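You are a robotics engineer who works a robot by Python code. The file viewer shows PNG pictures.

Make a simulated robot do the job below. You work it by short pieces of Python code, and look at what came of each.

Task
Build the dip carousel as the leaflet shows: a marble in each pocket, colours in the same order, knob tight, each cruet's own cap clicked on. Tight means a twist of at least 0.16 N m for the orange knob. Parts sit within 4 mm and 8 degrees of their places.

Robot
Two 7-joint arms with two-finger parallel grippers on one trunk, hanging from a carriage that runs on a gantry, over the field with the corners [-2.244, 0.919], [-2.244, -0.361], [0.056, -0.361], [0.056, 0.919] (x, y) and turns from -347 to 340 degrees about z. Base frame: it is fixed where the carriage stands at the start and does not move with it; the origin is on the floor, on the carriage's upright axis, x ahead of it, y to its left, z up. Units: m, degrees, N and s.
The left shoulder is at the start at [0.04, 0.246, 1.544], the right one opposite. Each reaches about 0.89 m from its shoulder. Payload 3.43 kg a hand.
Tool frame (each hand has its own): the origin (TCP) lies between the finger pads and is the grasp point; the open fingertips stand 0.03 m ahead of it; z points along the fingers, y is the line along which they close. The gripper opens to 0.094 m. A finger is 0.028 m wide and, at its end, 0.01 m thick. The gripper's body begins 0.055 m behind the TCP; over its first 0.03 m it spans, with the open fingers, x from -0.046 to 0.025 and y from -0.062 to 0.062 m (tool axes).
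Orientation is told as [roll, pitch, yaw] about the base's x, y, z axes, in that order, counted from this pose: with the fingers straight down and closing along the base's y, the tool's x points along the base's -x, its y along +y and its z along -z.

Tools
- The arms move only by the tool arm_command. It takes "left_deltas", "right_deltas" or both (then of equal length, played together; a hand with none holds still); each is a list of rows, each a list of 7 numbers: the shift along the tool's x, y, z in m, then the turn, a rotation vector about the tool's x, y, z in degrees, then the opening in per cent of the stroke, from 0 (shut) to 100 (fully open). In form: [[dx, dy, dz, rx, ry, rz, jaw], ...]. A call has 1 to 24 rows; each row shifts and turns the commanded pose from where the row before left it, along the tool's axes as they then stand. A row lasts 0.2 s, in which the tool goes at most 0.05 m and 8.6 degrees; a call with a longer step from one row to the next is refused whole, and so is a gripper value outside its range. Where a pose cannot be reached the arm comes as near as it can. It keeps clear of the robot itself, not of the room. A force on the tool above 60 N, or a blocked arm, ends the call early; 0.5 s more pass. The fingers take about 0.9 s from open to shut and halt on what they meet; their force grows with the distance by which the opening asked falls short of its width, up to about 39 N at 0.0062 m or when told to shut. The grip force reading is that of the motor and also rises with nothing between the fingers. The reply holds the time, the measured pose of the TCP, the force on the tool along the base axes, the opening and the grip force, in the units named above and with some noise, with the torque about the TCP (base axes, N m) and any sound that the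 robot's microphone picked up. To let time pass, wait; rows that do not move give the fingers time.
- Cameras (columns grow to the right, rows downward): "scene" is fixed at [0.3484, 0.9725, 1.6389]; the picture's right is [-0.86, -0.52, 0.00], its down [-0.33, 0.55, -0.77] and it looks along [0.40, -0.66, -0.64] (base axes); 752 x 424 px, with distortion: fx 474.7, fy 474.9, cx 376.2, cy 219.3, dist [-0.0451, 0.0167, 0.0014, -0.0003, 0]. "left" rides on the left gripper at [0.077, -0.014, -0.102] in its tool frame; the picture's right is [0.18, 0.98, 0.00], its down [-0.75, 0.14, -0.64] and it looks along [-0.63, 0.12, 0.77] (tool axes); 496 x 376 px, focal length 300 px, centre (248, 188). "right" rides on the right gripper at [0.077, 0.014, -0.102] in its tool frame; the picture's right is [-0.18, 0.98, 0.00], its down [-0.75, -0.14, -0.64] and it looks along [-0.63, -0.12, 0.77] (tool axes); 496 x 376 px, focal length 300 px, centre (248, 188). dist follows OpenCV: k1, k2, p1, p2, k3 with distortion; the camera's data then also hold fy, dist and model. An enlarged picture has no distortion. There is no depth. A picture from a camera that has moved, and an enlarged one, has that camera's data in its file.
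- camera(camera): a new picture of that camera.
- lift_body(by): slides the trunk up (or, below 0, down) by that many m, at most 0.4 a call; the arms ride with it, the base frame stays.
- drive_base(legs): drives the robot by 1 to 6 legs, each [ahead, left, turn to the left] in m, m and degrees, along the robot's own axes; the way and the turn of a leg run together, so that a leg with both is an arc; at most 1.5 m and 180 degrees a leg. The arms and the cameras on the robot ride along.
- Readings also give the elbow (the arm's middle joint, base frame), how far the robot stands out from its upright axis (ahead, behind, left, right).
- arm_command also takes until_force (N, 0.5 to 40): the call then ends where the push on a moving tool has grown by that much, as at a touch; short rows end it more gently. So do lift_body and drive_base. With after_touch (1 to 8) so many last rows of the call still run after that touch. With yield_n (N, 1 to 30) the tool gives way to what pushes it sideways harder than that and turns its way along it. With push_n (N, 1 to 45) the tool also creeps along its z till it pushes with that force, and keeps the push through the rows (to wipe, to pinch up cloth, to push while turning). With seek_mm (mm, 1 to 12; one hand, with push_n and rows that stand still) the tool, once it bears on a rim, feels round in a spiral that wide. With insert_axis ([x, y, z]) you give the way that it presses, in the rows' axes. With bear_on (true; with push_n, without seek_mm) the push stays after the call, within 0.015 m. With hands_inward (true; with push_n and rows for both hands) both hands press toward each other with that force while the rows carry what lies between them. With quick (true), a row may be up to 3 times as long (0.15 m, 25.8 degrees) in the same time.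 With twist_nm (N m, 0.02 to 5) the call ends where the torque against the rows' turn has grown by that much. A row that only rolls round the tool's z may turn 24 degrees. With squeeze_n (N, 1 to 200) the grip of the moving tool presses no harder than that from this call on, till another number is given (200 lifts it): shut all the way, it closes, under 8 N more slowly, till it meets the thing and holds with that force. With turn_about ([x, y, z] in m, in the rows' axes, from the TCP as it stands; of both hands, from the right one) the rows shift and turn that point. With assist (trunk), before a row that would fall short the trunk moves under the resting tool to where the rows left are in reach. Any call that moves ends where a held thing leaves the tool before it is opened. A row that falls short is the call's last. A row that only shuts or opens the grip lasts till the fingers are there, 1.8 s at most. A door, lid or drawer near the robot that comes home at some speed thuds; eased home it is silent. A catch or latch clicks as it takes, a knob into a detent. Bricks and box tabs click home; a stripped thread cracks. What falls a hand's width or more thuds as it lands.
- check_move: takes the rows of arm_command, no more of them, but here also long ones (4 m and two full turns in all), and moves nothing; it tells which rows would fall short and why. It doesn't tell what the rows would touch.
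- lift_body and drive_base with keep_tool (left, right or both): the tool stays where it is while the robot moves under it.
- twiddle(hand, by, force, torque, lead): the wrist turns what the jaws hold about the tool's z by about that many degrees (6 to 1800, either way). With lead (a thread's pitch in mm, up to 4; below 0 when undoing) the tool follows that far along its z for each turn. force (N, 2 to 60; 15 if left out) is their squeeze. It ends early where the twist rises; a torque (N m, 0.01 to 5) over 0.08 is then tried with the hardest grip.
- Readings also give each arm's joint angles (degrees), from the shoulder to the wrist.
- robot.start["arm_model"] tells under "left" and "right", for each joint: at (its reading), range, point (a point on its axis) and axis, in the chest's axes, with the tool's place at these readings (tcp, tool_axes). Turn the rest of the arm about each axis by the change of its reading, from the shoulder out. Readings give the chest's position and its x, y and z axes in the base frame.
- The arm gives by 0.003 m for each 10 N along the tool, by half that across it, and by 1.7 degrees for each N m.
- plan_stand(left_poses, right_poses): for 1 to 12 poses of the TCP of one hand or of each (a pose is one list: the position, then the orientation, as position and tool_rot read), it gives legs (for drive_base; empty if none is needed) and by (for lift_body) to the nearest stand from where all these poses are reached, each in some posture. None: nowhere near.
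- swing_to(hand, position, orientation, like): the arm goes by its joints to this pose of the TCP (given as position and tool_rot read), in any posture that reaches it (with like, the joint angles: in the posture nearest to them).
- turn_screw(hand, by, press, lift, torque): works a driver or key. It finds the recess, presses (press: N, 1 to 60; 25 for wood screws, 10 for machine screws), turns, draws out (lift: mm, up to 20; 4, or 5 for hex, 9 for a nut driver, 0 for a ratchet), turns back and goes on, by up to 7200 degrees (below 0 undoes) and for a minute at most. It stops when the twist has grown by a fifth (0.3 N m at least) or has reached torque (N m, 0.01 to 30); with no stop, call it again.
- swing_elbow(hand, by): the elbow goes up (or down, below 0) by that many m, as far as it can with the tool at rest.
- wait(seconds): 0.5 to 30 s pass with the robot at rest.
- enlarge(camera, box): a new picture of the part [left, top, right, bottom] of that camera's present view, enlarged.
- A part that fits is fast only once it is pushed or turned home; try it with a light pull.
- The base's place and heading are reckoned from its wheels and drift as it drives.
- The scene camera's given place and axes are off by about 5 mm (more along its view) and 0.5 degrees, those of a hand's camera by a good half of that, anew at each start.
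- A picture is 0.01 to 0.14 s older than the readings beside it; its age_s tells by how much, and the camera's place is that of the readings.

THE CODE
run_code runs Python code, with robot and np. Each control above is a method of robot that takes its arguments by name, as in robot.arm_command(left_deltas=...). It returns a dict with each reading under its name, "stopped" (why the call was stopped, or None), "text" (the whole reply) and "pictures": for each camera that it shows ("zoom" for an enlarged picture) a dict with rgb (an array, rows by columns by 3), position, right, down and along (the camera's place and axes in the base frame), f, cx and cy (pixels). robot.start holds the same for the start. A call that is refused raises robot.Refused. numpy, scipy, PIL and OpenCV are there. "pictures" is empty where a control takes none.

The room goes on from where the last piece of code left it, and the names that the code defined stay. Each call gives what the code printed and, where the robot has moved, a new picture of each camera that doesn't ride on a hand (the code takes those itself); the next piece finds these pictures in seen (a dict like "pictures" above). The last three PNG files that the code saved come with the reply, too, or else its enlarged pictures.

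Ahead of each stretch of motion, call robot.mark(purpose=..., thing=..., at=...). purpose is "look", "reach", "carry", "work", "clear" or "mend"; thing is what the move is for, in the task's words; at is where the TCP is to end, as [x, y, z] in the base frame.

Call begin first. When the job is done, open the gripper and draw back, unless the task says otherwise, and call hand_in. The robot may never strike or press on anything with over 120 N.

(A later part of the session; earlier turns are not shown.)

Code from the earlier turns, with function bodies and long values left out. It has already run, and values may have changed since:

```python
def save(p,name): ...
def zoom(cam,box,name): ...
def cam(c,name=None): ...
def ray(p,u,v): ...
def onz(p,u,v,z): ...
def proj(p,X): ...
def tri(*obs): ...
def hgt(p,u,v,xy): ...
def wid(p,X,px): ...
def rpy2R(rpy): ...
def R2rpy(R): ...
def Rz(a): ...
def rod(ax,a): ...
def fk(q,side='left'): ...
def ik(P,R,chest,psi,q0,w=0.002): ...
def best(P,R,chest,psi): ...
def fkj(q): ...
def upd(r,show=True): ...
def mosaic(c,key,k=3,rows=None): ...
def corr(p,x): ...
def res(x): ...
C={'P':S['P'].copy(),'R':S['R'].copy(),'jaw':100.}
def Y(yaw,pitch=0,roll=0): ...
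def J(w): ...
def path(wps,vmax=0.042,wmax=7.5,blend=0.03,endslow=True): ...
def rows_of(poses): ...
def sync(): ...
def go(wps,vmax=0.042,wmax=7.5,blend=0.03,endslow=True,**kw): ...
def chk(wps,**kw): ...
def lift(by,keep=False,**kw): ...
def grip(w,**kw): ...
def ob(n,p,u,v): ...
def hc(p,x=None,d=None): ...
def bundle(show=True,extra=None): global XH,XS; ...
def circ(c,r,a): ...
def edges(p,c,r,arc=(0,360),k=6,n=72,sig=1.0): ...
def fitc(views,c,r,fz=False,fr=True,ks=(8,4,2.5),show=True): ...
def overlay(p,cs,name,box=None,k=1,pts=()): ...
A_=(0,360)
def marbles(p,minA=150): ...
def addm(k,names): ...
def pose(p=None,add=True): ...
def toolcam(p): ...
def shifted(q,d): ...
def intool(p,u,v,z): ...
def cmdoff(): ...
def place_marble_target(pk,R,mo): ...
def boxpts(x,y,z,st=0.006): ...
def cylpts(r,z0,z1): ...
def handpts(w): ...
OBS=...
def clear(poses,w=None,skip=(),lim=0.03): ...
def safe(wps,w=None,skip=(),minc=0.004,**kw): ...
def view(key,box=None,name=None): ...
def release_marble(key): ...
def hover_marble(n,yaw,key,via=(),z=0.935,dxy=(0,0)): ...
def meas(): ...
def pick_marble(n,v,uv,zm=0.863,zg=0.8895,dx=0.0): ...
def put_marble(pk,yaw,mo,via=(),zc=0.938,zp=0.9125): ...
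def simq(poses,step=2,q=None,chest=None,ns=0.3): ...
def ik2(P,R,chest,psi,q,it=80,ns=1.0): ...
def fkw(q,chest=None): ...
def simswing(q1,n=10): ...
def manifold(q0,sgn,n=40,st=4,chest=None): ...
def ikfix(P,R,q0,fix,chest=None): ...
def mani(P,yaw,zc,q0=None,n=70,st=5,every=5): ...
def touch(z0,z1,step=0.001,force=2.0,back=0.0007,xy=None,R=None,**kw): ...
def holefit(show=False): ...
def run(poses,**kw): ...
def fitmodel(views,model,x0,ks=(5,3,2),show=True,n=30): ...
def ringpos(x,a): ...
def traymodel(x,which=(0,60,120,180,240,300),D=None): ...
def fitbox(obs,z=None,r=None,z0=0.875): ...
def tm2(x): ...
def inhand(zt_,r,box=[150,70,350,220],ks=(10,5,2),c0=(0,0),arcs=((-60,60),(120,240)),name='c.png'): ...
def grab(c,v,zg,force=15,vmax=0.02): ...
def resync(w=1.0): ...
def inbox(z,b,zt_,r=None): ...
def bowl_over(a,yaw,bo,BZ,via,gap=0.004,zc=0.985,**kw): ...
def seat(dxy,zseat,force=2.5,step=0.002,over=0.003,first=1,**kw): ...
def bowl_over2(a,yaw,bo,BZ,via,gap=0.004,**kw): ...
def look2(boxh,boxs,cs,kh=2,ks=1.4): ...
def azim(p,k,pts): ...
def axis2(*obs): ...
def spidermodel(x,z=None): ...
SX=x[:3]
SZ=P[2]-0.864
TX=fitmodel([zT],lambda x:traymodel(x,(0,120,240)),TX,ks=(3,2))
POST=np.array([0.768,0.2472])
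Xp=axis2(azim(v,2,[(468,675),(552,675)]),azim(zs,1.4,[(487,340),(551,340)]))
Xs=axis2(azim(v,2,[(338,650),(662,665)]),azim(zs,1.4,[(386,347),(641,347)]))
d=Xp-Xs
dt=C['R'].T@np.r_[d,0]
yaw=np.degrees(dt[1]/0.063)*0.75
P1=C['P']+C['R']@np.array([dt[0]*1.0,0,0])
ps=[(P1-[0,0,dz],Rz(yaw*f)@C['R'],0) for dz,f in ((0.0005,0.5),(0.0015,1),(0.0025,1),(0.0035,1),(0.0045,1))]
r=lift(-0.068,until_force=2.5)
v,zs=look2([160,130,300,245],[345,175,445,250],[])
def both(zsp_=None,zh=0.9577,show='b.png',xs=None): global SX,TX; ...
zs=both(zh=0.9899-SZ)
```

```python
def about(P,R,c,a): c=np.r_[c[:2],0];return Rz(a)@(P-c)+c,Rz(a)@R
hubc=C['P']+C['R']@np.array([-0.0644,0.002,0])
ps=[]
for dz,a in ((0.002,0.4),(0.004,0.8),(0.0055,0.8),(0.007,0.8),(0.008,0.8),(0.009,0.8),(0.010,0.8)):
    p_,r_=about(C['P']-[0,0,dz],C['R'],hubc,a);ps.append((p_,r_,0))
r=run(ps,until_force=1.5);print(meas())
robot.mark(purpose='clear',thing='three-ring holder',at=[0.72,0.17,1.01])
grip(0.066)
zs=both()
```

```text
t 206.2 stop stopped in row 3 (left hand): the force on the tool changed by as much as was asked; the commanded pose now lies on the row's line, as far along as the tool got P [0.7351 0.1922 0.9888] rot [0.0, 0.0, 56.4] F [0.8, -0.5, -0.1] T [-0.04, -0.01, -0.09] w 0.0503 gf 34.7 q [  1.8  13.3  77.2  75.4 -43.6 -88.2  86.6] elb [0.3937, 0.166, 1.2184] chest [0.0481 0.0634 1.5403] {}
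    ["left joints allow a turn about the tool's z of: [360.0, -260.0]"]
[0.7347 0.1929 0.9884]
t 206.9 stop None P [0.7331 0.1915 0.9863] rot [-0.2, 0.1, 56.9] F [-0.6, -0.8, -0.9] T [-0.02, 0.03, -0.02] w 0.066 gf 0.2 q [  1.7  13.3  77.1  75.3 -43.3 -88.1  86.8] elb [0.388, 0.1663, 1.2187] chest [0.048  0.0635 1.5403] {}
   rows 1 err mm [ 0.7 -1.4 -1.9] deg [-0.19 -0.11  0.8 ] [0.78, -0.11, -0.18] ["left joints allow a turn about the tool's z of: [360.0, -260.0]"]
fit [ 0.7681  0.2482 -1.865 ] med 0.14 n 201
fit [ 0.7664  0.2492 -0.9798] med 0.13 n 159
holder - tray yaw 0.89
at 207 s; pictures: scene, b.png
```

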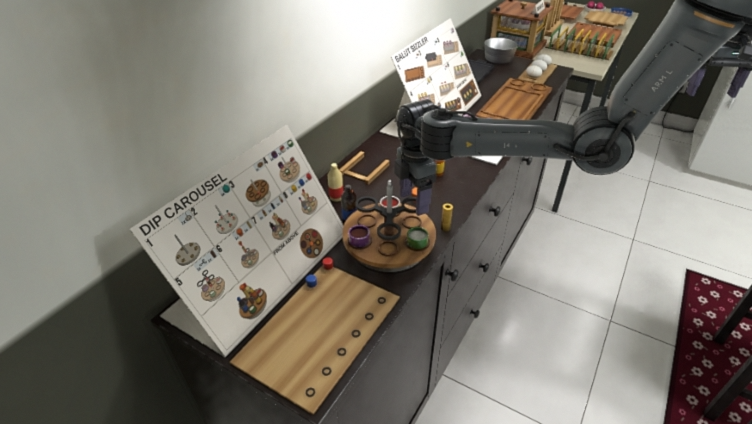

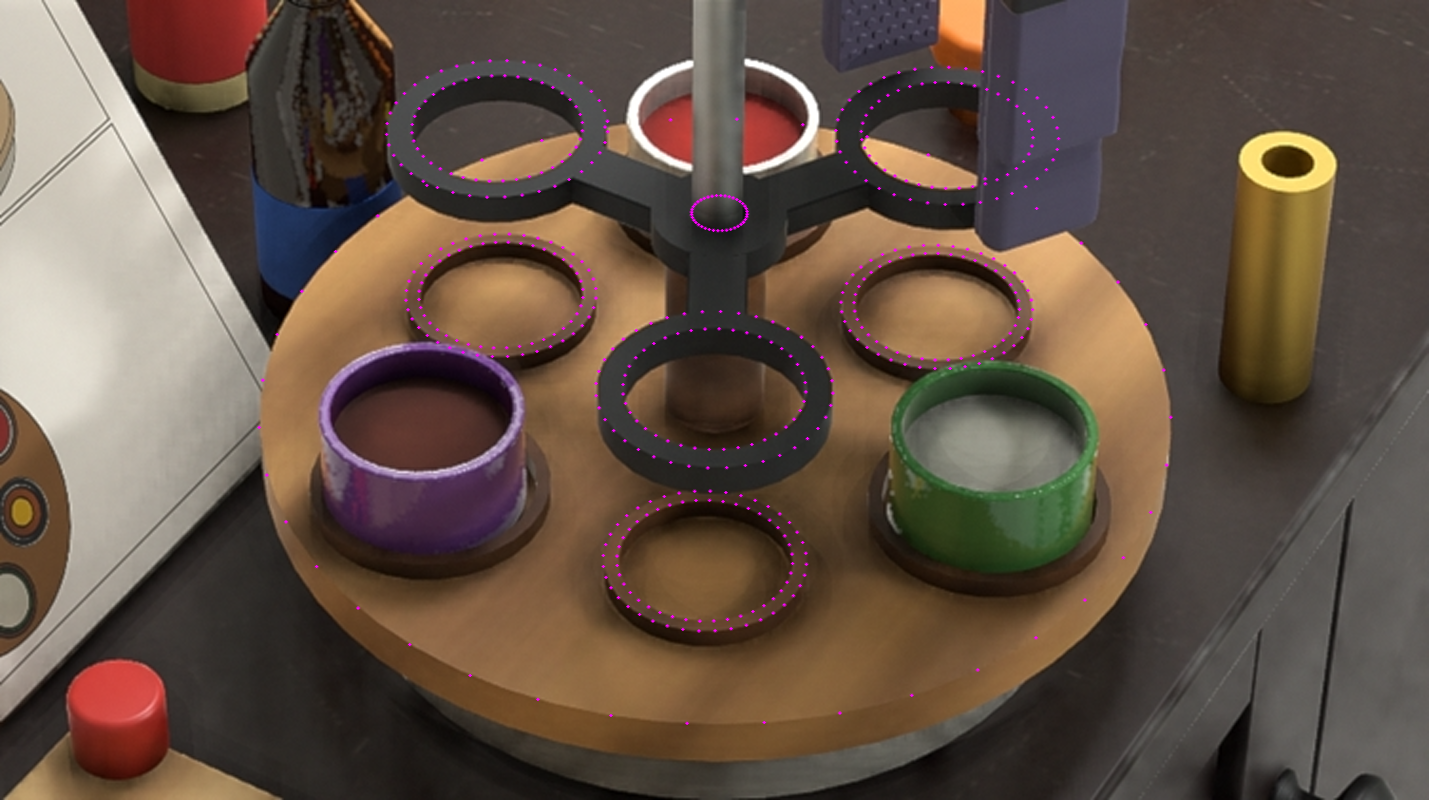

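```python
resync(0.7);C['R']=Y(57)
for a in (0,120,240): OBS[f'sp{a}']=(*(np.array(POST)+0.062*np.array([np.cos(np.radians(a-1)),np.sin(np.radians(a-1))])),0.0265,0.957)
g=np.array([0.678,0.1168])
robot.mark(purpose='reach',thing='brass sleeve',at=[g[0],g[1],0.9285])
safe([([C['P'][0]-0.002,C['P'][1]-0.003,1.012],),([g[0]+0.004,g[1]+0.006,1.0],None,J(0.05)),([g[0],g[1],0.975],Y(60),J(0.046))],blend=0.02,vmax=0.03,skip=('sp240',))
v=view('h27',None,None);zs=robot.enlarge(camera='scene',box=[415,190,485,245])['pictures']['zoom']
cs=[(np.r_[g,0.919],0.012),(np.r_[g,0.8495],0.012)];overlay(v,cs,'a.png');overlay(zs,cs,'b.png')
```

```text
clear {'post/box': (0.0217, 0), 'gold/fingers': (0.0264, 5)}
t 209.2 stop None P [0.6765 0.1149 0.9753] rot [0.0, 0.1, 59.5] F [0.9, -0.1, -0.3] T [0.05, 0.0, -0.02] w 0.0456 gf 0.0 q [  0.3   2.4  68.3  86.8 -39.1 -88.8  94.6] elb [0.3303, 0.1415, 1.2031] chest [0.0481 0.0635 1.5403] {}
   rows 6 err mm [-1.5 -1.9  0.3] deg [-0.09  0.05 -0.5 ]  ["left joints allow a turn about the tool's z of: [360.0, -250.0]"]
at 209 s; pictures: scene, a.png, b.png
```

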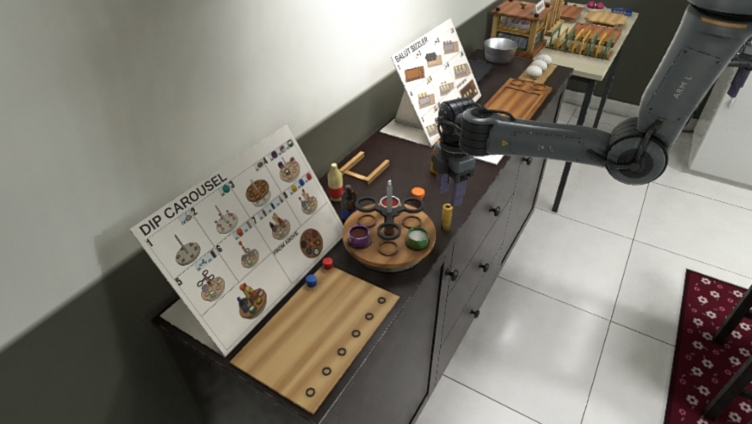

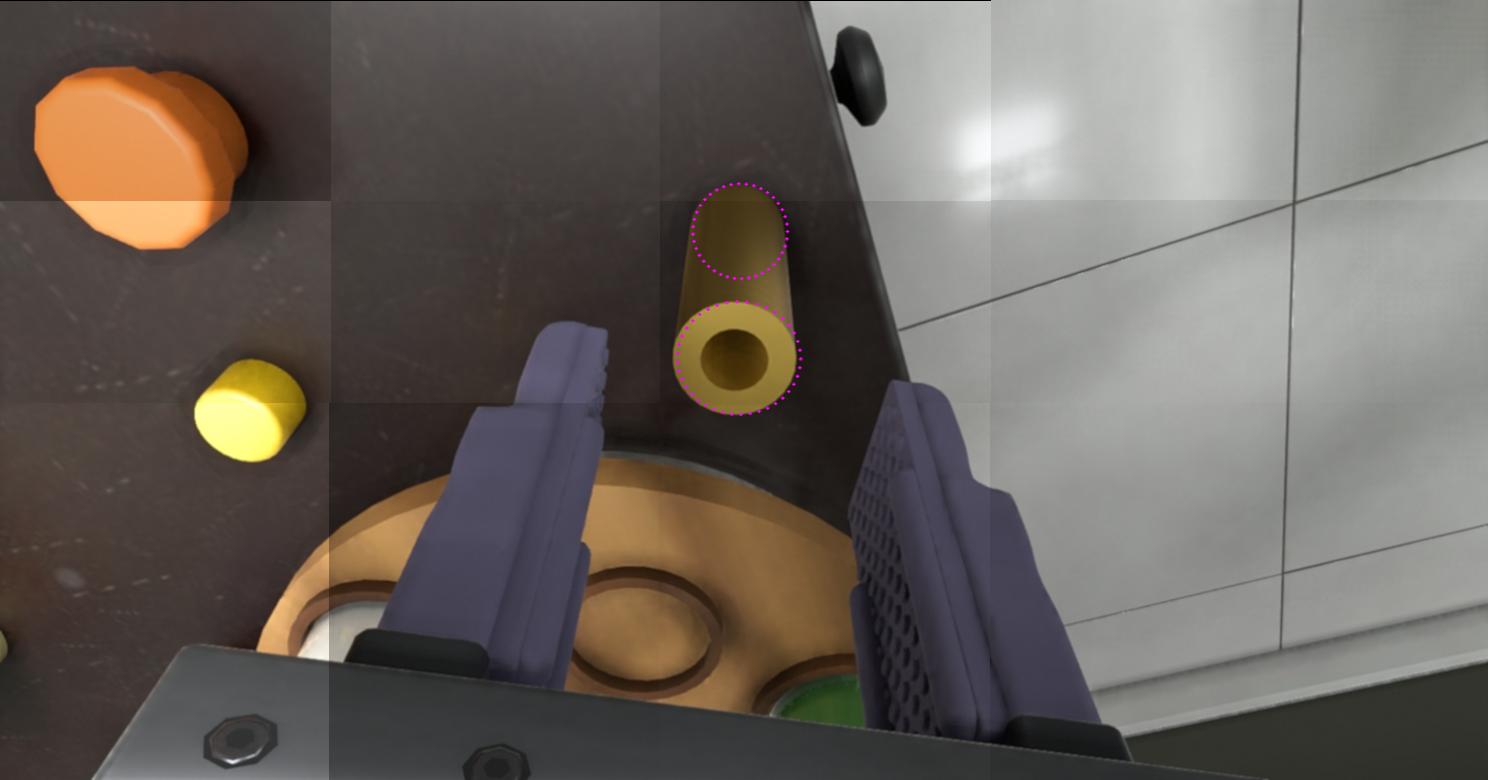

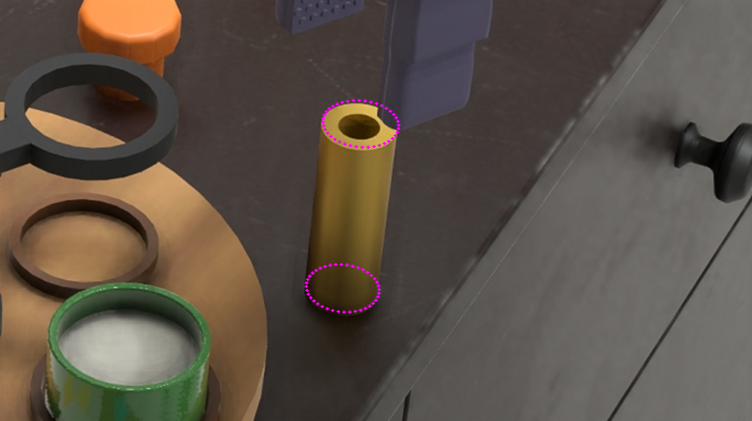

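```python
g=np.array([0.6786,0.1167]);t=g+0.4*(C['P']-meas())[:2]
go([([t[0],t[1],0.95],),([t[0],t[1],0.9285],)],vmax=0.02)
r=grip(0,squeeze_n=15);P=meas();GZ=P[2]-0.8495
z=robot.enlarge(camera='left',box=[190,70,310,190])['pictures']['zoom'];z['tP'],z['tR']=pose(z)
c,r_=fitc([(z,A_)],z['tP']+z['tR']@np.array([0,0,P[2]-0.919]),0.0065,ks=(12,5,2));go_=z['tR'].T@(c-z['tP']);print(go_,GZ);overlay(z,[(c,r_),(c,0.012),(np.r_[c[:2],0.8495],0.012)],'c.png',k=1.5)
del OBS['gold']
```

```text
t 210.5 stop None P [0.6786 0.117  0.9291] rot [0.0, 0.1, 59.5] F [-0.1, -0.7, -0.2] T [0.01, 0.04, -0.01] w 0.0456 gf 0.0 q [ -3.6   6.4  61.9  77.4 -36.6 -79.3  98. ] elb [0.3438, 0.1679, 1.2058] chest [0.048  0.0634 1.5407] {}
   rows 4 err mm [-0.3 -0.1  0.6] deg [-0.09  0.05 -0.5 ]  ["left joints allow a turn about the tool's z of: [360.0, -240.0]"]
t 212.2 stop None P [0.6781 0.1171 0.9289] rot [0.1, 0.1, 59.5] F [-0.2, 0.7, 0.4] T [-0.04, -0.01, 0.03] w 0.0234 gf 15.7 q [ -3.6   6.4  61.9  77.5 -36.5 -79.4  97.9] elb [0.3438, 0.1679, 1.2058] chest [0.048  0.0635 1.5407] {}
   rows 1 err mm [-0.8 -0.   0.4] deg [-0.04  0.14 -0.5 ] [-0.07, -0.13, -0.05] ["left joints allow a turn about the tool's z of: [360.0, -240.0]"]
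circle [0.6786 0.1179 0.9192] r 0.0066 med res mm 0.02 n 72
[ 0.0004 -0.      0.0101] 0.07962147888887972
at 212 s; pictures: scene, c.png
```

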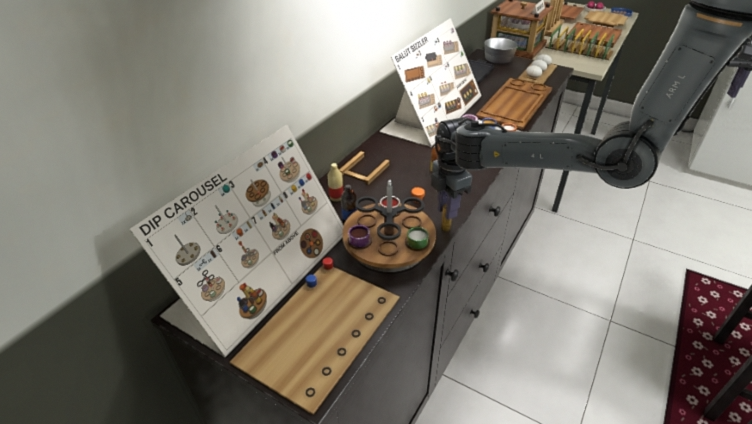

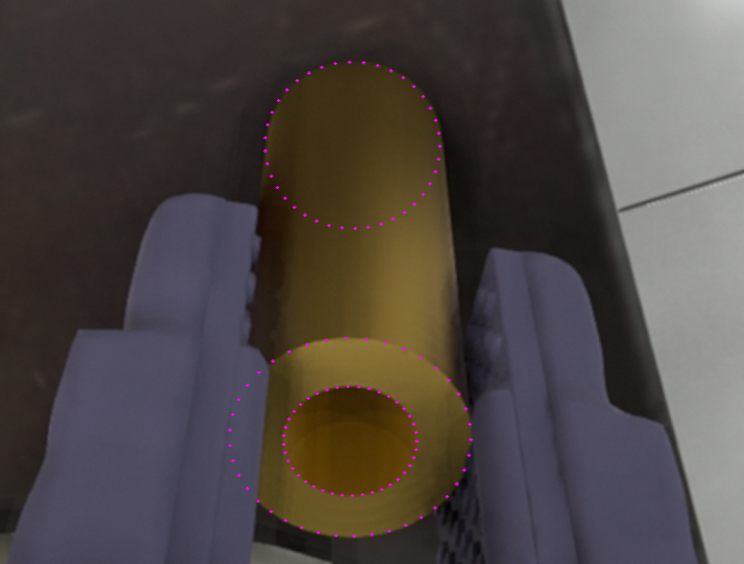

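```python
GZ=0.0796
tgt=np.array([0.7678,0.2472,1.0415+GZ+0.006])-C['R']@np.array([0.0004,0,0])
robot.mark(purpose='carry',thing='brass sleeve',at=[float(tgt[0]),float(tgt[1]),1.036])
lift(0.08)
wps=[([0.690,0.134,1.10],),([0.745,0.214,1.142],),([tgt[0],tgt[1],1.138],),(tgt,)]
ps=path(wps,blend=0.025)
simq(ps)
print([ (np.round(np.hypot(p[0]-0.7678,p[1]-0.2472),3),round(p[2]-GZ,3)) for p,_,_ in ps])
print(robot.check_move(left_deltas=rows_of(ps))['text'])
```

```text
t 213.8 stop None P [0.678  0.1176 1.0082] rot [0.1, 0.1, 59.5] F [0.2, 0.7, -1.6] T [-0.01, 0.01, 0.02] w 0.023 gf 15.7 q [ -3.6   6.4  61.9  77.6 -36.9 -79.5  98.3] elb [0.3406, 0.1692, 1.2853] chest [0.0473 0.0637 1.6195] {}
   err mm [-0.9  0.5 -0.3]
0 [0.681 0.12  1.027] [ -2.   6.  65.  80. -39. -83.  98.] 0.0 0.0 elb [0.34 0.16 1.28] j5 [0.62  0.168 1.226]
2 [0.693 0.138 1.098] [  6.   3.  77.  90. -45. -97.  92.] 0.0 0.0 elb [0.35 0.12 1.29] j5 [0.627 0.18  1.278]
4 [0.731 0.193 1.131] [   9.   11.   84.   87.  -45. -101.   84.] 0.0 0.0 elb [0.39 0.13 1.3 ] j5 [0.661 0.224 1.306]
6 [0.767 0.246 1.138] [  7.  19.  87.  77. -43. -99.  80.] 0.0 0.0 elb [0.43 0.16 1.31] j5 [0.694 0.272 1.315]
7 [0.768 0.248 1.127] [  6.  20.  86.  75. -42. -97.  80.] 0.0 0.0 elb [0.43 0.17 1.31] j5 [0.695 0.274 1.308]
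[(np.float64(0.154), np.float64(0.947)), (np.float64(0.145), np.float64(0.984)), (np.float64(0.132), np.float64(1.018)), (np.float64(0.1), np.float64(1.037)), (np.float64(0.066), np.float64(1.051)), (np.float64(0.03), np.float64(1.061)), (np.float64(0.002), np.float64(1.058)), (np.float64(0.0), np.float64(1.048))]
every row is in reach
at 214 s; pictures: scene
```

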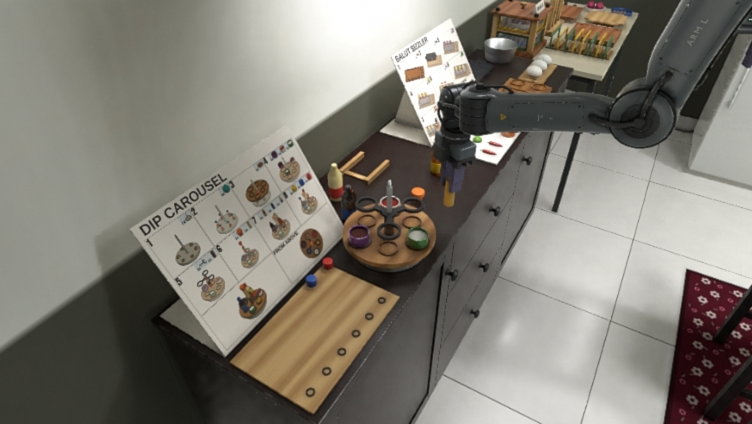

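```python
wps=[([0.690,0.134,1.10],),([0.745,0.214,1.140],),([tgt[0],tgt[1],1.136],),(tgt,)]
r=go(wps,blend=0.025)
m=meas()
cs=[(np.r_[POST[:2],1.0415],0.004),(np.r_[POST[:2],1.028],0.006)]
v=view('sl1',None,None)
print(v['rgb'].shape, proj(hc(v),np.r_[POST[:2],1.0415]))
overlay(v,cs,'a.png',k=0.7)
zs=robot.enlarge(camera='scene',box=[362,135,422,195])['pictures']['zoom'];overlay(zs,cs,'b.png',k=1.4);print(m,zs['rgb'].shape)
```

```text
t 215.5 stop None P [0.769  0.2481 1.1304] rot [0.1, 0.1, 59.5] F [-0.4, 0.2, -1.7] T [-0.01, 0.02, -0.03] w 0.023 gf 15.1 q [  6.2  19.8  86.2  75.2 -41.4 -97.3  78.5] elb [0.4343, 0.1653, 1.3126] chest [0.0473 0.0637 1.6195] {}
   rows 7 err mm [1.  0.6 3.3] deg [-0.04  0.14 -0.5 ]  ["left joints allow a turn about the tool's z of: [290.0, -190.0]"]
(780, 1488, 3) [742.9696 285.4436]
[0.7694 0.2482 1.1295] (421, 752, 3)
at 215 s; pictures: scene, a.png, b.png
```

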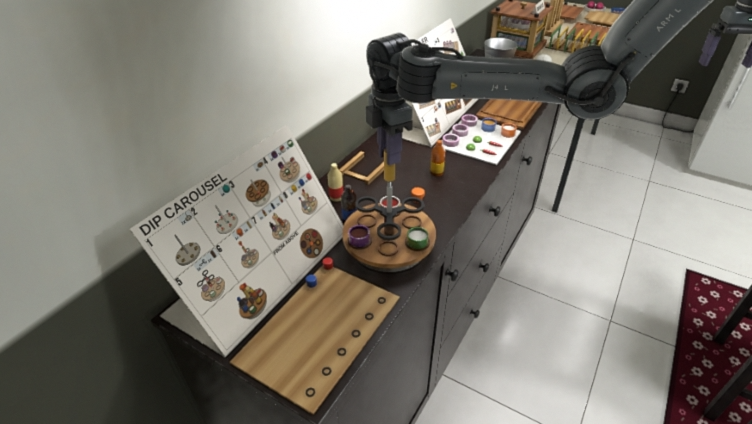

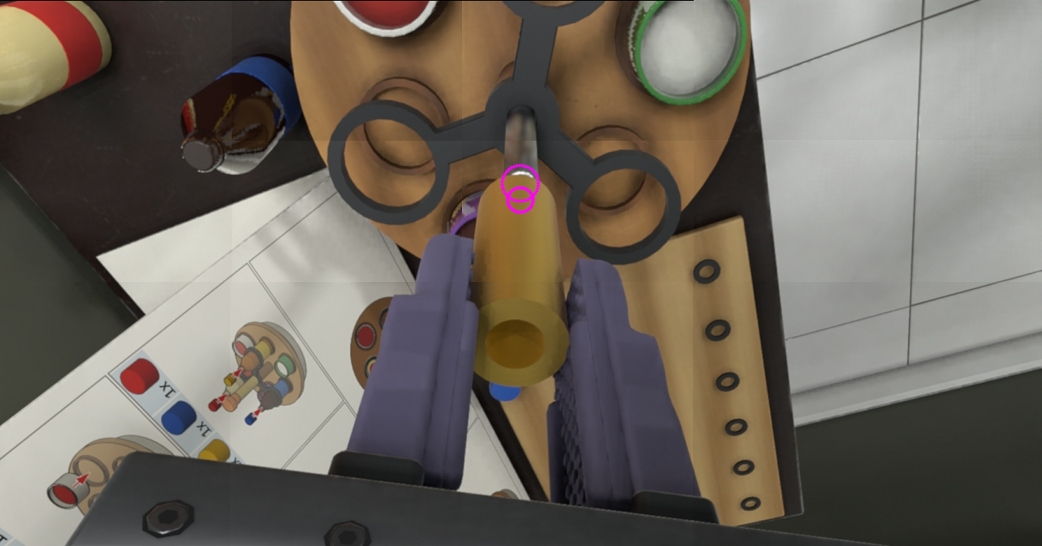

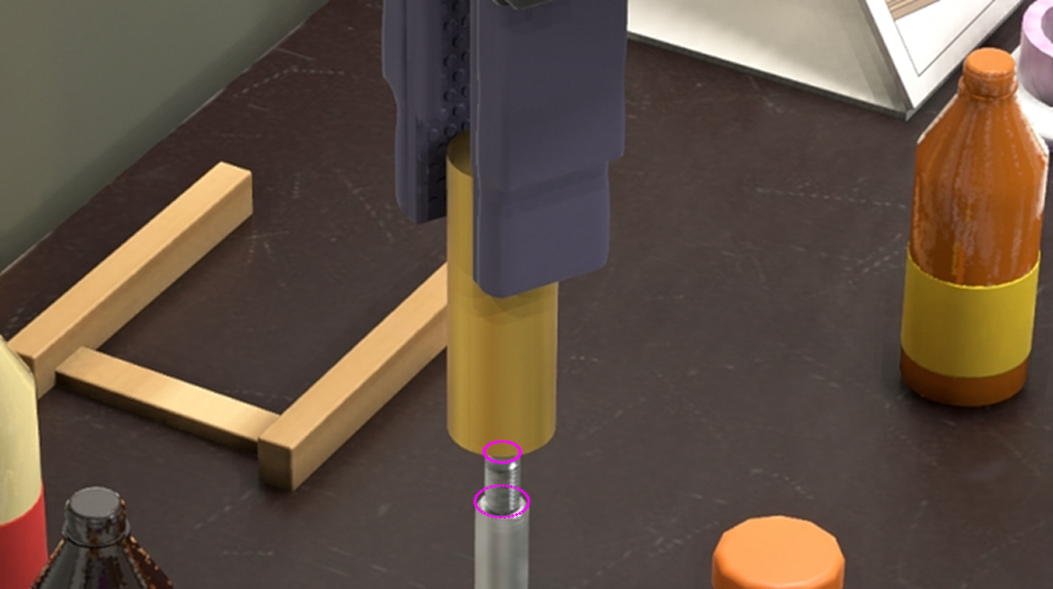

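```python
v=view('sl1z',[218,35,278,105],None);overlay(v,[],'a.png',k=2);print(v['rgb'].shape)
zs=robot.enlarge(camera='scene',box=[372,165,408,197])['pictures']['zoom'];overlay(zs,[],'b.png',k=1.4);print(zs['rgb'].shape)
```

```text
(376, 496, 3)
(421, 752, 3)
at 215 s; pictures: a.png, b.png
```

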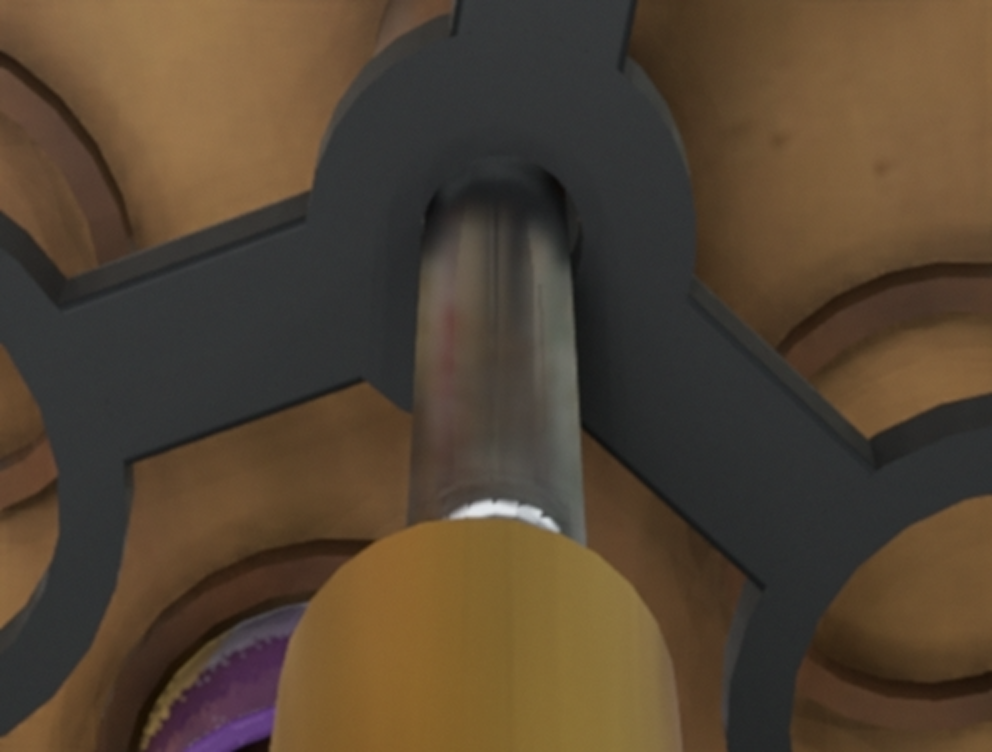

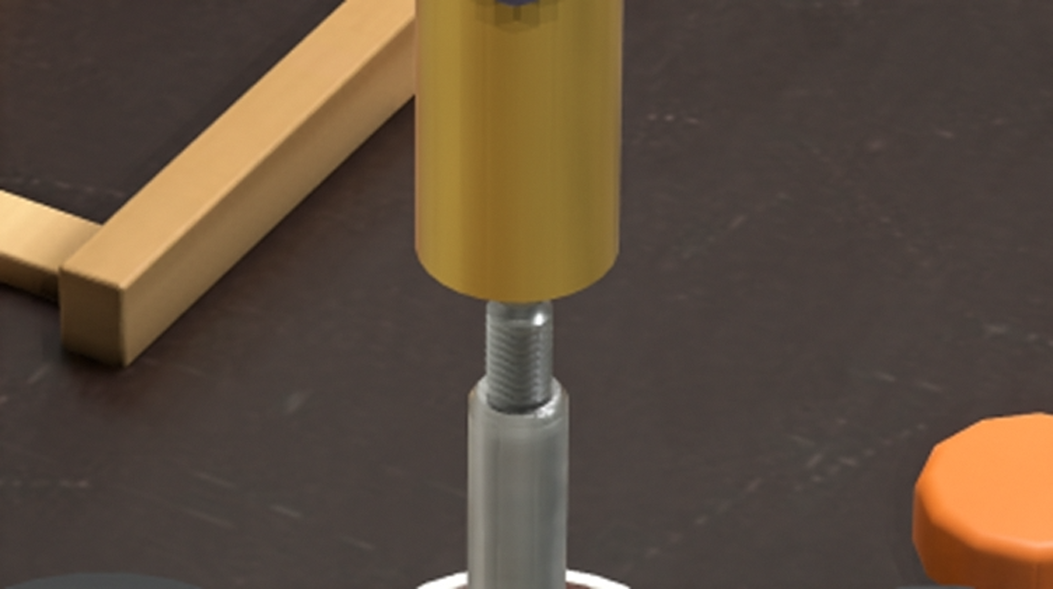

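```python
Xp=axis2(azim(v,2,[(408.5,505),(583.5,505)]),azim(zs,1.4,[(469,440),(568.5,440)]))
Xs=axis2(azim(v,2,[(273,740),(680,740)]),azim(zs,1.4,[(415,235),(620,235)]))
print((Xp-Xs)*1000, meas(), C['P'])
```

```text
axis [0.7677 0.2471] r [np.float64(0.0059), np.float64(0.0059)]
  axis [0.7686 0.2462] r [np.float64(0.0116), np.float64(0.012)]
[-0.9463  0.964 ] [0.7694 0.2482 1.1295] [0.768  0.2475 1.1271]
at 215 s; pictures: none, as the robot has not moved
```

```python
v2=view('sl1z2',[208,70,288,130],None);overlay(v2,[(np.r_[Xs,1.050],0.012),(np.r_[Xs,1.08],0.012)],'a.png',k=2)
```

```text
at 215 s; pictures: a.png
```

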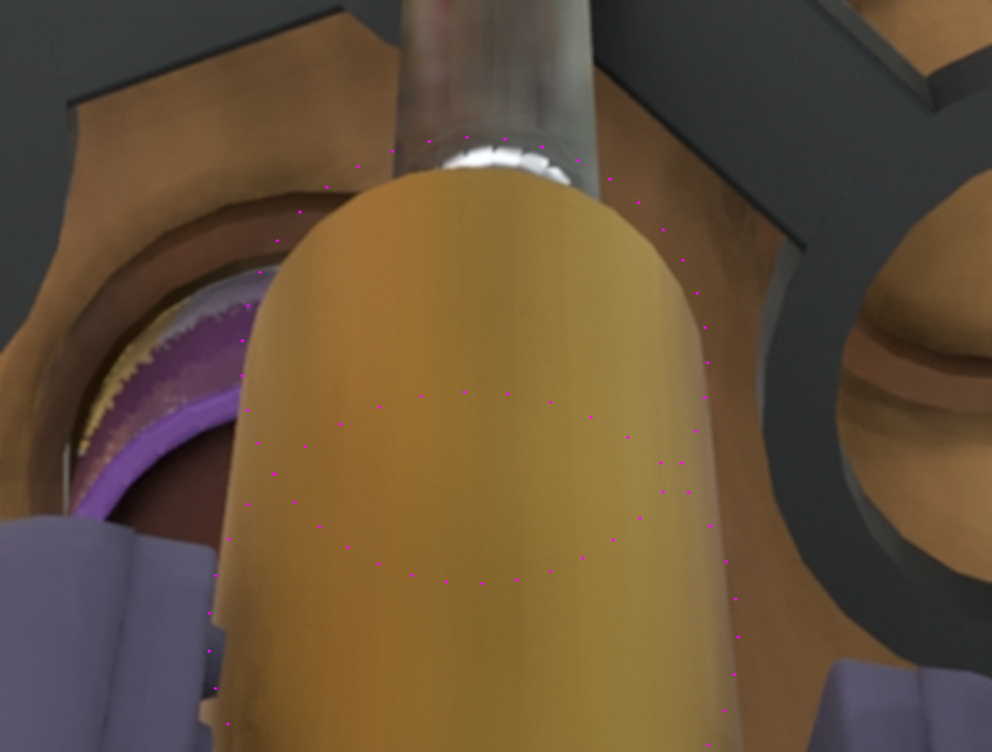

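```python
Xp=axis2(azim(v2,2,[(395.5,130),(597,130)]),azim(zs,1.4,[(469,440),(568.5,440)]))
Xs=axis2(azim(v2,2,[(239,400),(707.5,400)]),azim(zs,1.4,[(415,235),(620,235)]))
print((Xp-Xs)*1000)
Xs2=axis2(azim(v2,2,[(218,610),(728,610)]),azim(zs,1.4,[(414,60),(622,60)]))
print((Xp-Xs2)*1000)
print(v2['tP'],v['tP'])
# bottom height from the scene
for z in (1.048,1.050,1.052,1.054):
    print(z,((proj(hc(zs),circ(np.r_[Xs,z],0.012,np.linspace(0,2*np.pi,80)))[:,1].max()+.5)*1.4).round(1), ((proj(hc(v2),circ(np.r_[Xs,z],0.012,np.linspace(0,2*np.pi,80)))[:,1].min()+.5)*2).round(1))
```

```text
axis [0.7677 0.2472] r [np.float64(0.0059), np.float64(0.0059)]
  axis [0.7686 0.2462] r [np.float64(0.0118), np.float64(0.012)]
[-0.9741  1.0124]
  axis [0.7687 0.2463] r [np.float64(0.0116), np.float64(0.012)]
[-0.9973  0.854 ]
[0.7697 0.2482 1.1287] [0.7697 0.2482 1.1286]
1.048 302.7 122.3
1.05 288.7 137.0
1.052 274.6 152.0
1.054 260.4 167.2
at 215 s; pictures: none, as the robot has not moved
```

```python
P0=C['P'].copy();xy=P0[:2]+[-0.0003,0.0013]
ps=[(np.r_[xy,P0[2]-dz],C['R'],0) for dz in (0.002,0.005,0.008,0.0105,0.012,0.0125)]
r=run(ps,until_force=3)
v2=view('sl2',[208,60,288,120],None);overlay(v2,[],'a.png',k=2)
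zs=robot.enlarge(camera='scene',box=[372,170,408,202])['pictures']['zoom'];overlay(zs,[],'b.png',k=1.4);print(meas(),v2['tP'])
```

```text
t 217.1 stop None P [0.7687 0.2484 1.1148] rot [-0.1, 0.2, 59.5] F [0.7, -0.8, -1.1] T [0.01, 0.0, -0.03] w 0.023 gf 15.8 q [  4.7  20.   85.1  73.2 -40.5 -94.6  78.7] elb [0.4296, 0.1731, 1.3132] chest [0.0474 0.0637 1.6195] {}
   rows 6 err mm [ 1.  -0.4  0.2] deg [-0.22  0.01 -0.5 ]  ["left joints allow a turn about the tool's z of: [290.0, -200.0]"]
[0.7687 0.2485 1.115 ] [0.7687 0.2486 1.1153]
at 217 s; pictures: scene, a.png, b.png
```

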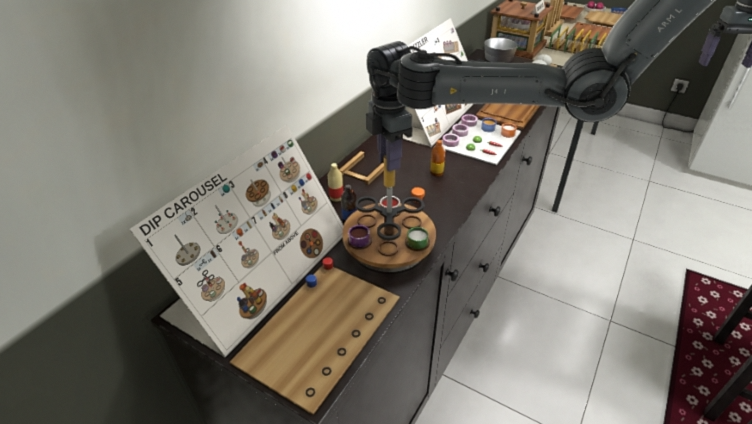

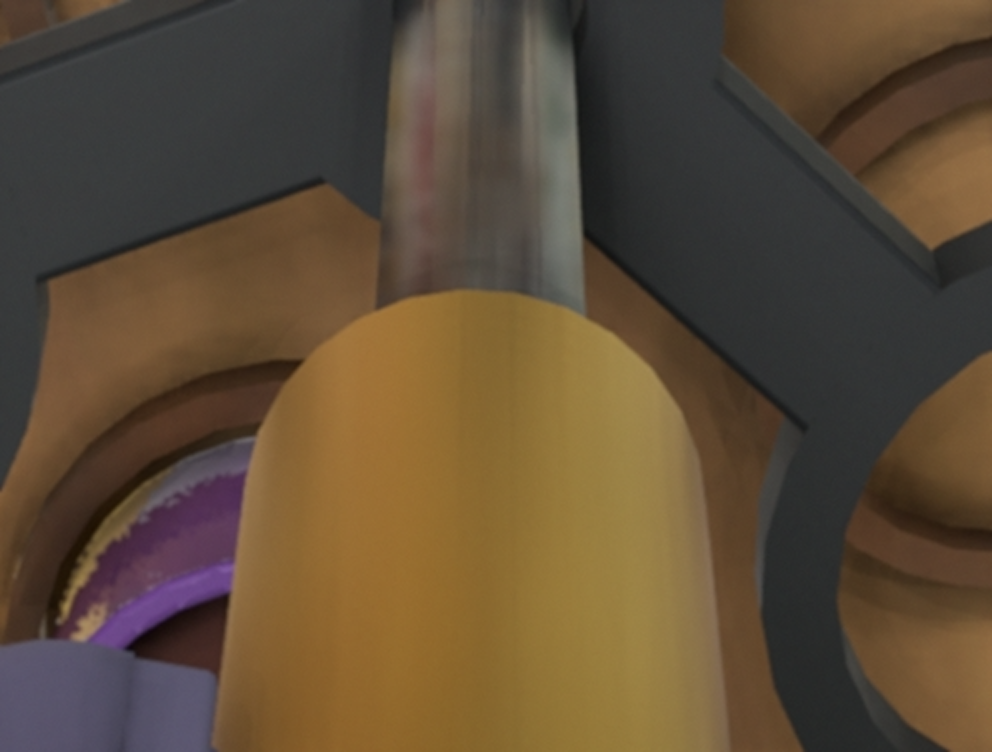

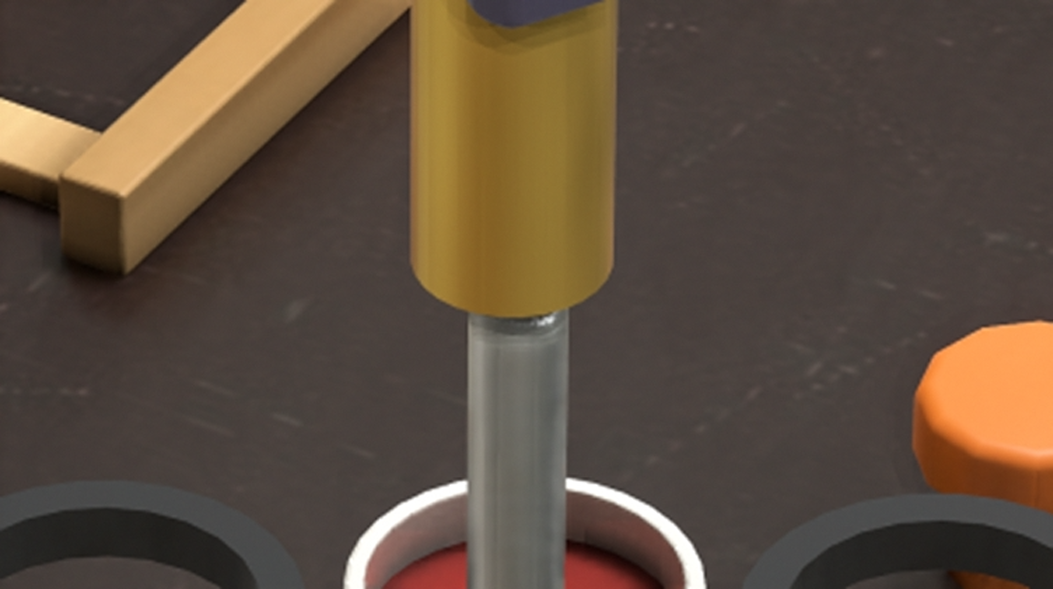

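```python
Xp=axis2(azim(v2,2,[(378,280),(584.5,280)]),azim(zs,1.4,[(468.5,350),(568.5,350)]))
Xs=axis2(azim(v2,2,[(239,520),(707.5,520)]),azim(zs,1.4,[(410.5,250),(614,250)]))
print((Xp-Xs)*1000)
```

```text
axis [0.7675 0.2475] r [np.float64(0.006), np.float64(0.006)]
  axis [0.7681 0.2481] r [np.float64(0.012), np.float64(0.012)]
[-0.6416 -0.5623]
at 217 s; pictures: none, as the robot has not moved
```

```python
P0=C['P'].copy();xy=P0[:2]+[-0.0005,-0.0005]
ps=[(np.r_[xy,P0[2]-dz],C['R'],0) for dz in (0.001,0.003,0.005,0.007,0.009,0.011,0.013,0.016)]
r=run(ps,until_force=3)
print(meas())
zs=robot.enlarge(camera='scene',box=[362,160,422,220])['pictures']['zoom'];overlay(zs,[],'b.png',k=1.4)
```

```text
t 219.2 stop None P [0.7675 0.2469 1.0982] rot [-0.1, 0.2, 59.5] F [0.2, 0.3, -1.7] T [-0.02, -0.04, 0.01] w 0.023 gf 14.9 q [  3.   20.8  84.1  69.8 -43.8 -91.1  83.1] elb [0.4299, 0.1823, 1.3156] chest [0.0475 0.0637 1.6209] {}
   rows 8 err mm [ 0.3 -1.4 -0.4] deg [-0.22  0.01 -0.5 ]  ["left joints allow a turn about the tool's z of: [360.0, -270.0]"]
[0.7678 0.248  1.0987]
at 219 s; pictures: scene, b.png
```

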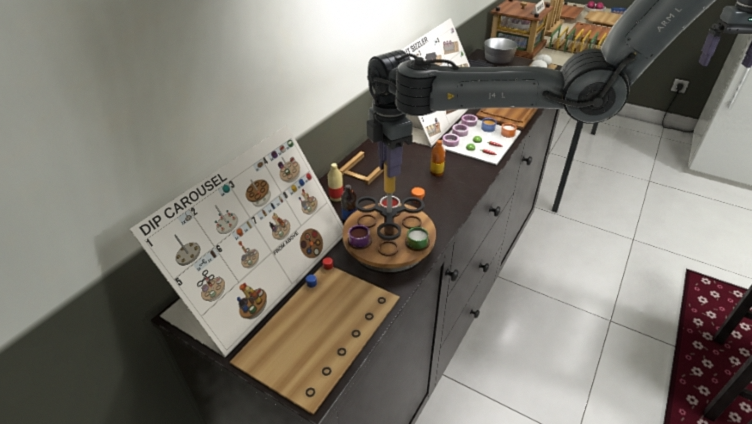

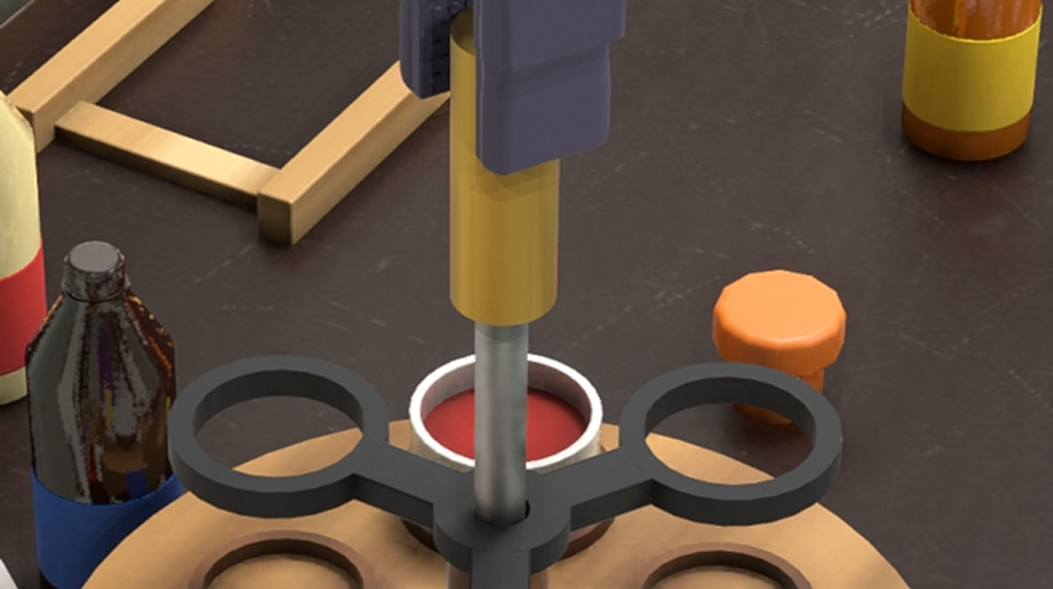

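```python
r=lift(-0.065,until_force=4)
print(meas(),r['text'][:400])
zs=robot.enlarge(camera='scene',box=[362,170,422,230])['pictures']['zoom'];overlay(zs,[],'b.png',k=1.4)
```

```text
t 223.8 stop the force on the tool changed by as much as was asked; the commanded pose is now the measured one P [0.7677 0.2488 1.0372] rot [-0.1, 0.2, 59.5] F [0.1, -0.1, -2.2] T [0.01, 0.03, 0.0] w 0.023 gf 14.9 q [  3.2  20.6  84.   70.1 -42.3 -91.4  81.7] elb [0.4284, 0.1777, 1.2497] chest [0.0487 0.0641 1.5569] {}
   err mm [ 0.5  0.5 -0.4]
[0.7679 0.2492 1.0372] t: 223.8
left_position: [0.7677, 0.2488, 1.0372]
left_tool_rot: [-0.1, 0.2, 59.5]
left_force: [0.1, -0.1, -2.2]
left_torque: [0.01, 0.03, 0.0]
left_gripper_width: 0.023
left_finger_force: 14.9
left_joint angles: [3.2, 20.6, 84.0, 70.1, -42.3, -91.4, 81.7]
left_elbow: [0.4284, 0.1777, 1.2497]
right_position: [0.2019, -0.4471, 1.1502]
right_tool_rot: [-0.1, 0.0, -64.2]
right_force: [0.5, 0.5, -0.2]
at 224 s; pictures: scene, b.png
```

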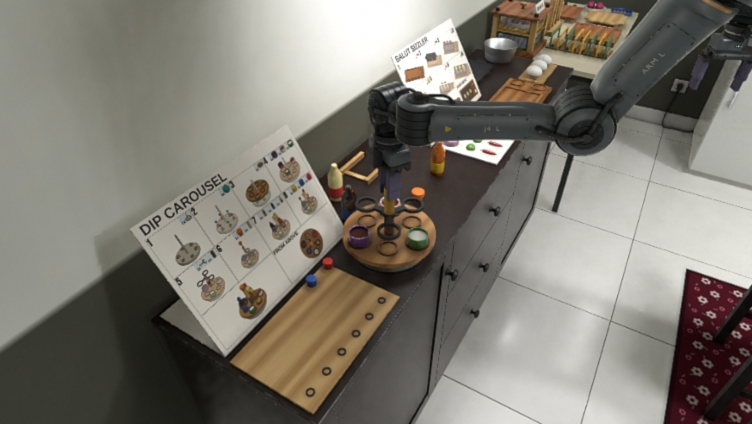

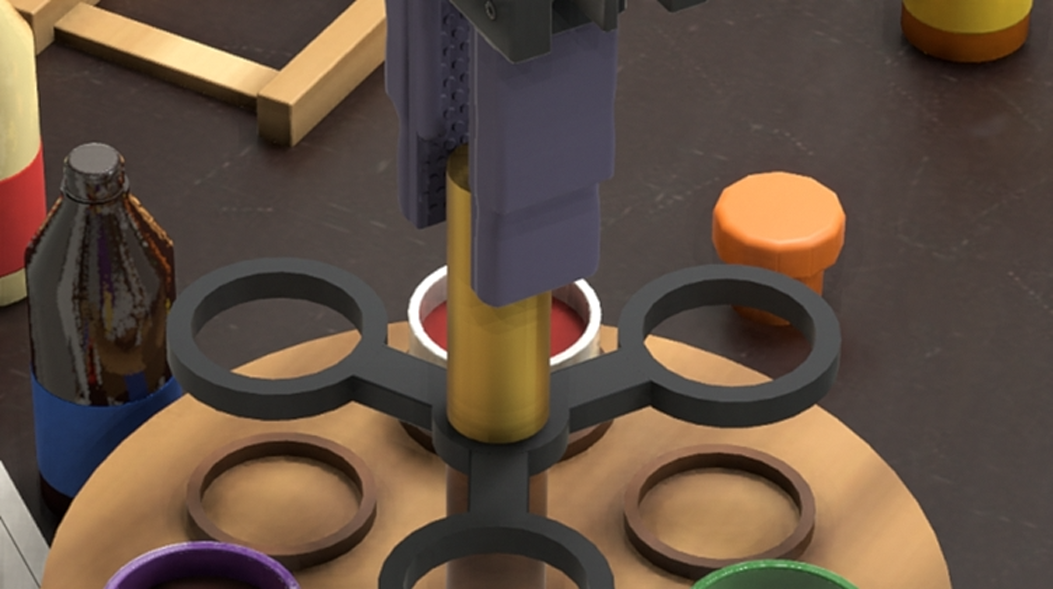

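```python
zk=robot.enlarge(camera='scene',box=[404,182,432,204])['pictures']['zoom']
overlay(zk,[(np.array([0.792,0.0515,0.8785]),0.018),(np.array([0.792,0.0515,0.8495]),0.0125)],'a.png',k=1.4)
print([ (j['range']) for j in robot.start['arm_model']['left']['joints']] if 'joints' in robot.start['arm_model']['left'] else robot.start['arm_model']['left'])
```

```text
{'at': [12.53, 19.03, 47.49, 79.24, 15.26, -102.1, -65.17], 'range': [[-66.0, 170.0], [-23.0, 147.0], [-147.0, 147.0], [2.0, 144.0], [-84.0, 84.0], [-115.0, 115.0], [-172.0, 172.0]], 'point': [[0.04, 0.1732, 0.0], [0.04, 0.2462, 0.0], [0.0608, 0.2793, -0.0938], [0.1285, 0.3784, -0.3007], [0.311, 0.5954, -0.2741], [0.3431, 0.6648, -0.2577], [0.3431, 0.6648, -0.3127]], 'axis': [[0.0, -1.0, 0.0], [0.9762, 0.0, 0.2169], [-0.2051, -0.3261, 0.9228], [0.7674, -0.6388, -0.0552], [-0.088, -0.1902, 0.9778], [0.9075, -0.42, 0.0], [0.0, 0.0, 1.0]], 'slides': [False, False, False, False, False, False, False], 'tcp': [0.3431, 0.6648, -0.4477], 'tool_axes': [[-1.0, 0.0001, 0.0], [0.0001, 1.0, 0.0], [0.0, 0.0, -1.0]]}
at 224 s; pictures: a.png
```

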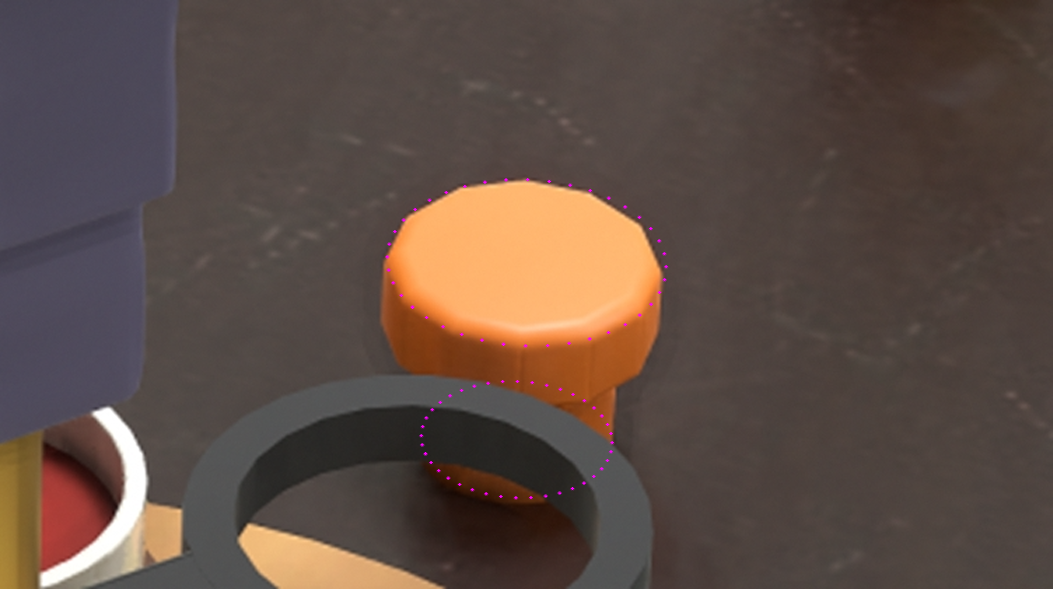

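```python
vs=[(662,272),(641,224),(590,191),(526,180),(460,188),(407,217),(385,263)]
X=np.array([onz(hc(zk),(u+.5)/1.4-.5,(v_+.5)/1.4-.5,0.877) for u,v_ in vs])
from scipy.optimize import least_squares
def res(x):
    a=np.radians(x[3]+30*np.arange(7));return (np.c_[x[0]+x[2]*np.cos(a),x[1]+x[2]*np.sin(a)]-X[:,:2]).ravel()
s=least_squares(res,[0.792,0.0515,0.018,210]);print(s.x,np.abs(s.fun).max())
KN=s.x[:2];ky=(s.x[3]+15)%30;print('flat normal',ky)
```

```text
[  0.793    0.0501   0.018  207.2696] 0.0009349264844173699
flat normal 12.26958088484787
at 224 s; pictures: none, as the robot has not moved
```

```python
OBS['sleeve']=(0.7677,0.2472,0.012,1.030)
robot.mark(purpose='clear',thing='brass sleeve',at=[0.745,0.205,1.045])
grip(0.052)
P0=C['P'].copy();u=np.array([np.cos(np.radians(240)),np.sin(np.radians(240)),0])
robot.mark(purpose='reach',thing='orange knob',at=[0.7925,0.0508,0.8915])
safe([(P0+0.045*u+[0,0,0.006],),([0.775,0.10,1.02],Y(68)),([0.7925,0.0508,0.975],Y(72)),([0.7925,0.0508,0.945],Y(72))],skip=('knob',),blend=0.03)
v=view('kn1',None,None);overlay(v,[(np.array([0.7925,0.0508,0.8785]),0.018)],'a.png',k=0.7);print(v['tP'])
```

```text
t 224.5 stop None P [0.7678 0.2488 1.0373] rot [-0.1, 0.2, 59.5] F [-0.5, -0.4, 0.3] T [-0.02, 0.02, 0.0] w 0.0523 gf 0.0 q [  3.1  20.6  84.   70.2 -42.3 -91.4  81.7] elb [0.4284, 0.1777, 1.2497] chest [0.0488 0.0641 1.557 ] {}
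   rows 1 err mm [ 0.6  0.5 -0.3] deg [-0.22  0.01 -0.5 ] [0.13, -0.17, -0.71] ["left joints allow a turn about the tool's z of: [360.0, -270.0]"]
clear {'post/fingers': (0.0192, 0), 'sleeve/fingers': (0.013, 0)}
t 226.6 stop None P [0.7917 0.0513 0.9456] rot [0.0, 0.3, 71.5] F [-0.9, 0.6, 0.6] T [0.02, -0.03, -0.03] w 0.0523 gf 0.1 q [ 12.4  24.   49.3  46.9 -19.5 -72.3 101.1] elb [0.4698, 0.1252, 1.2701] chest [0.0479 0.0635 1.5587] {}
   rows 8 err mm [-0.8  0.5  0.6] deg [-0.28  0.09 -0.5 ]  ["left joints allow a turn about the tool's z of: [360.0, -210.0]"]
[0.7916 0.0526 0.9458]
at 227 s; pictures: scene, a.png
```

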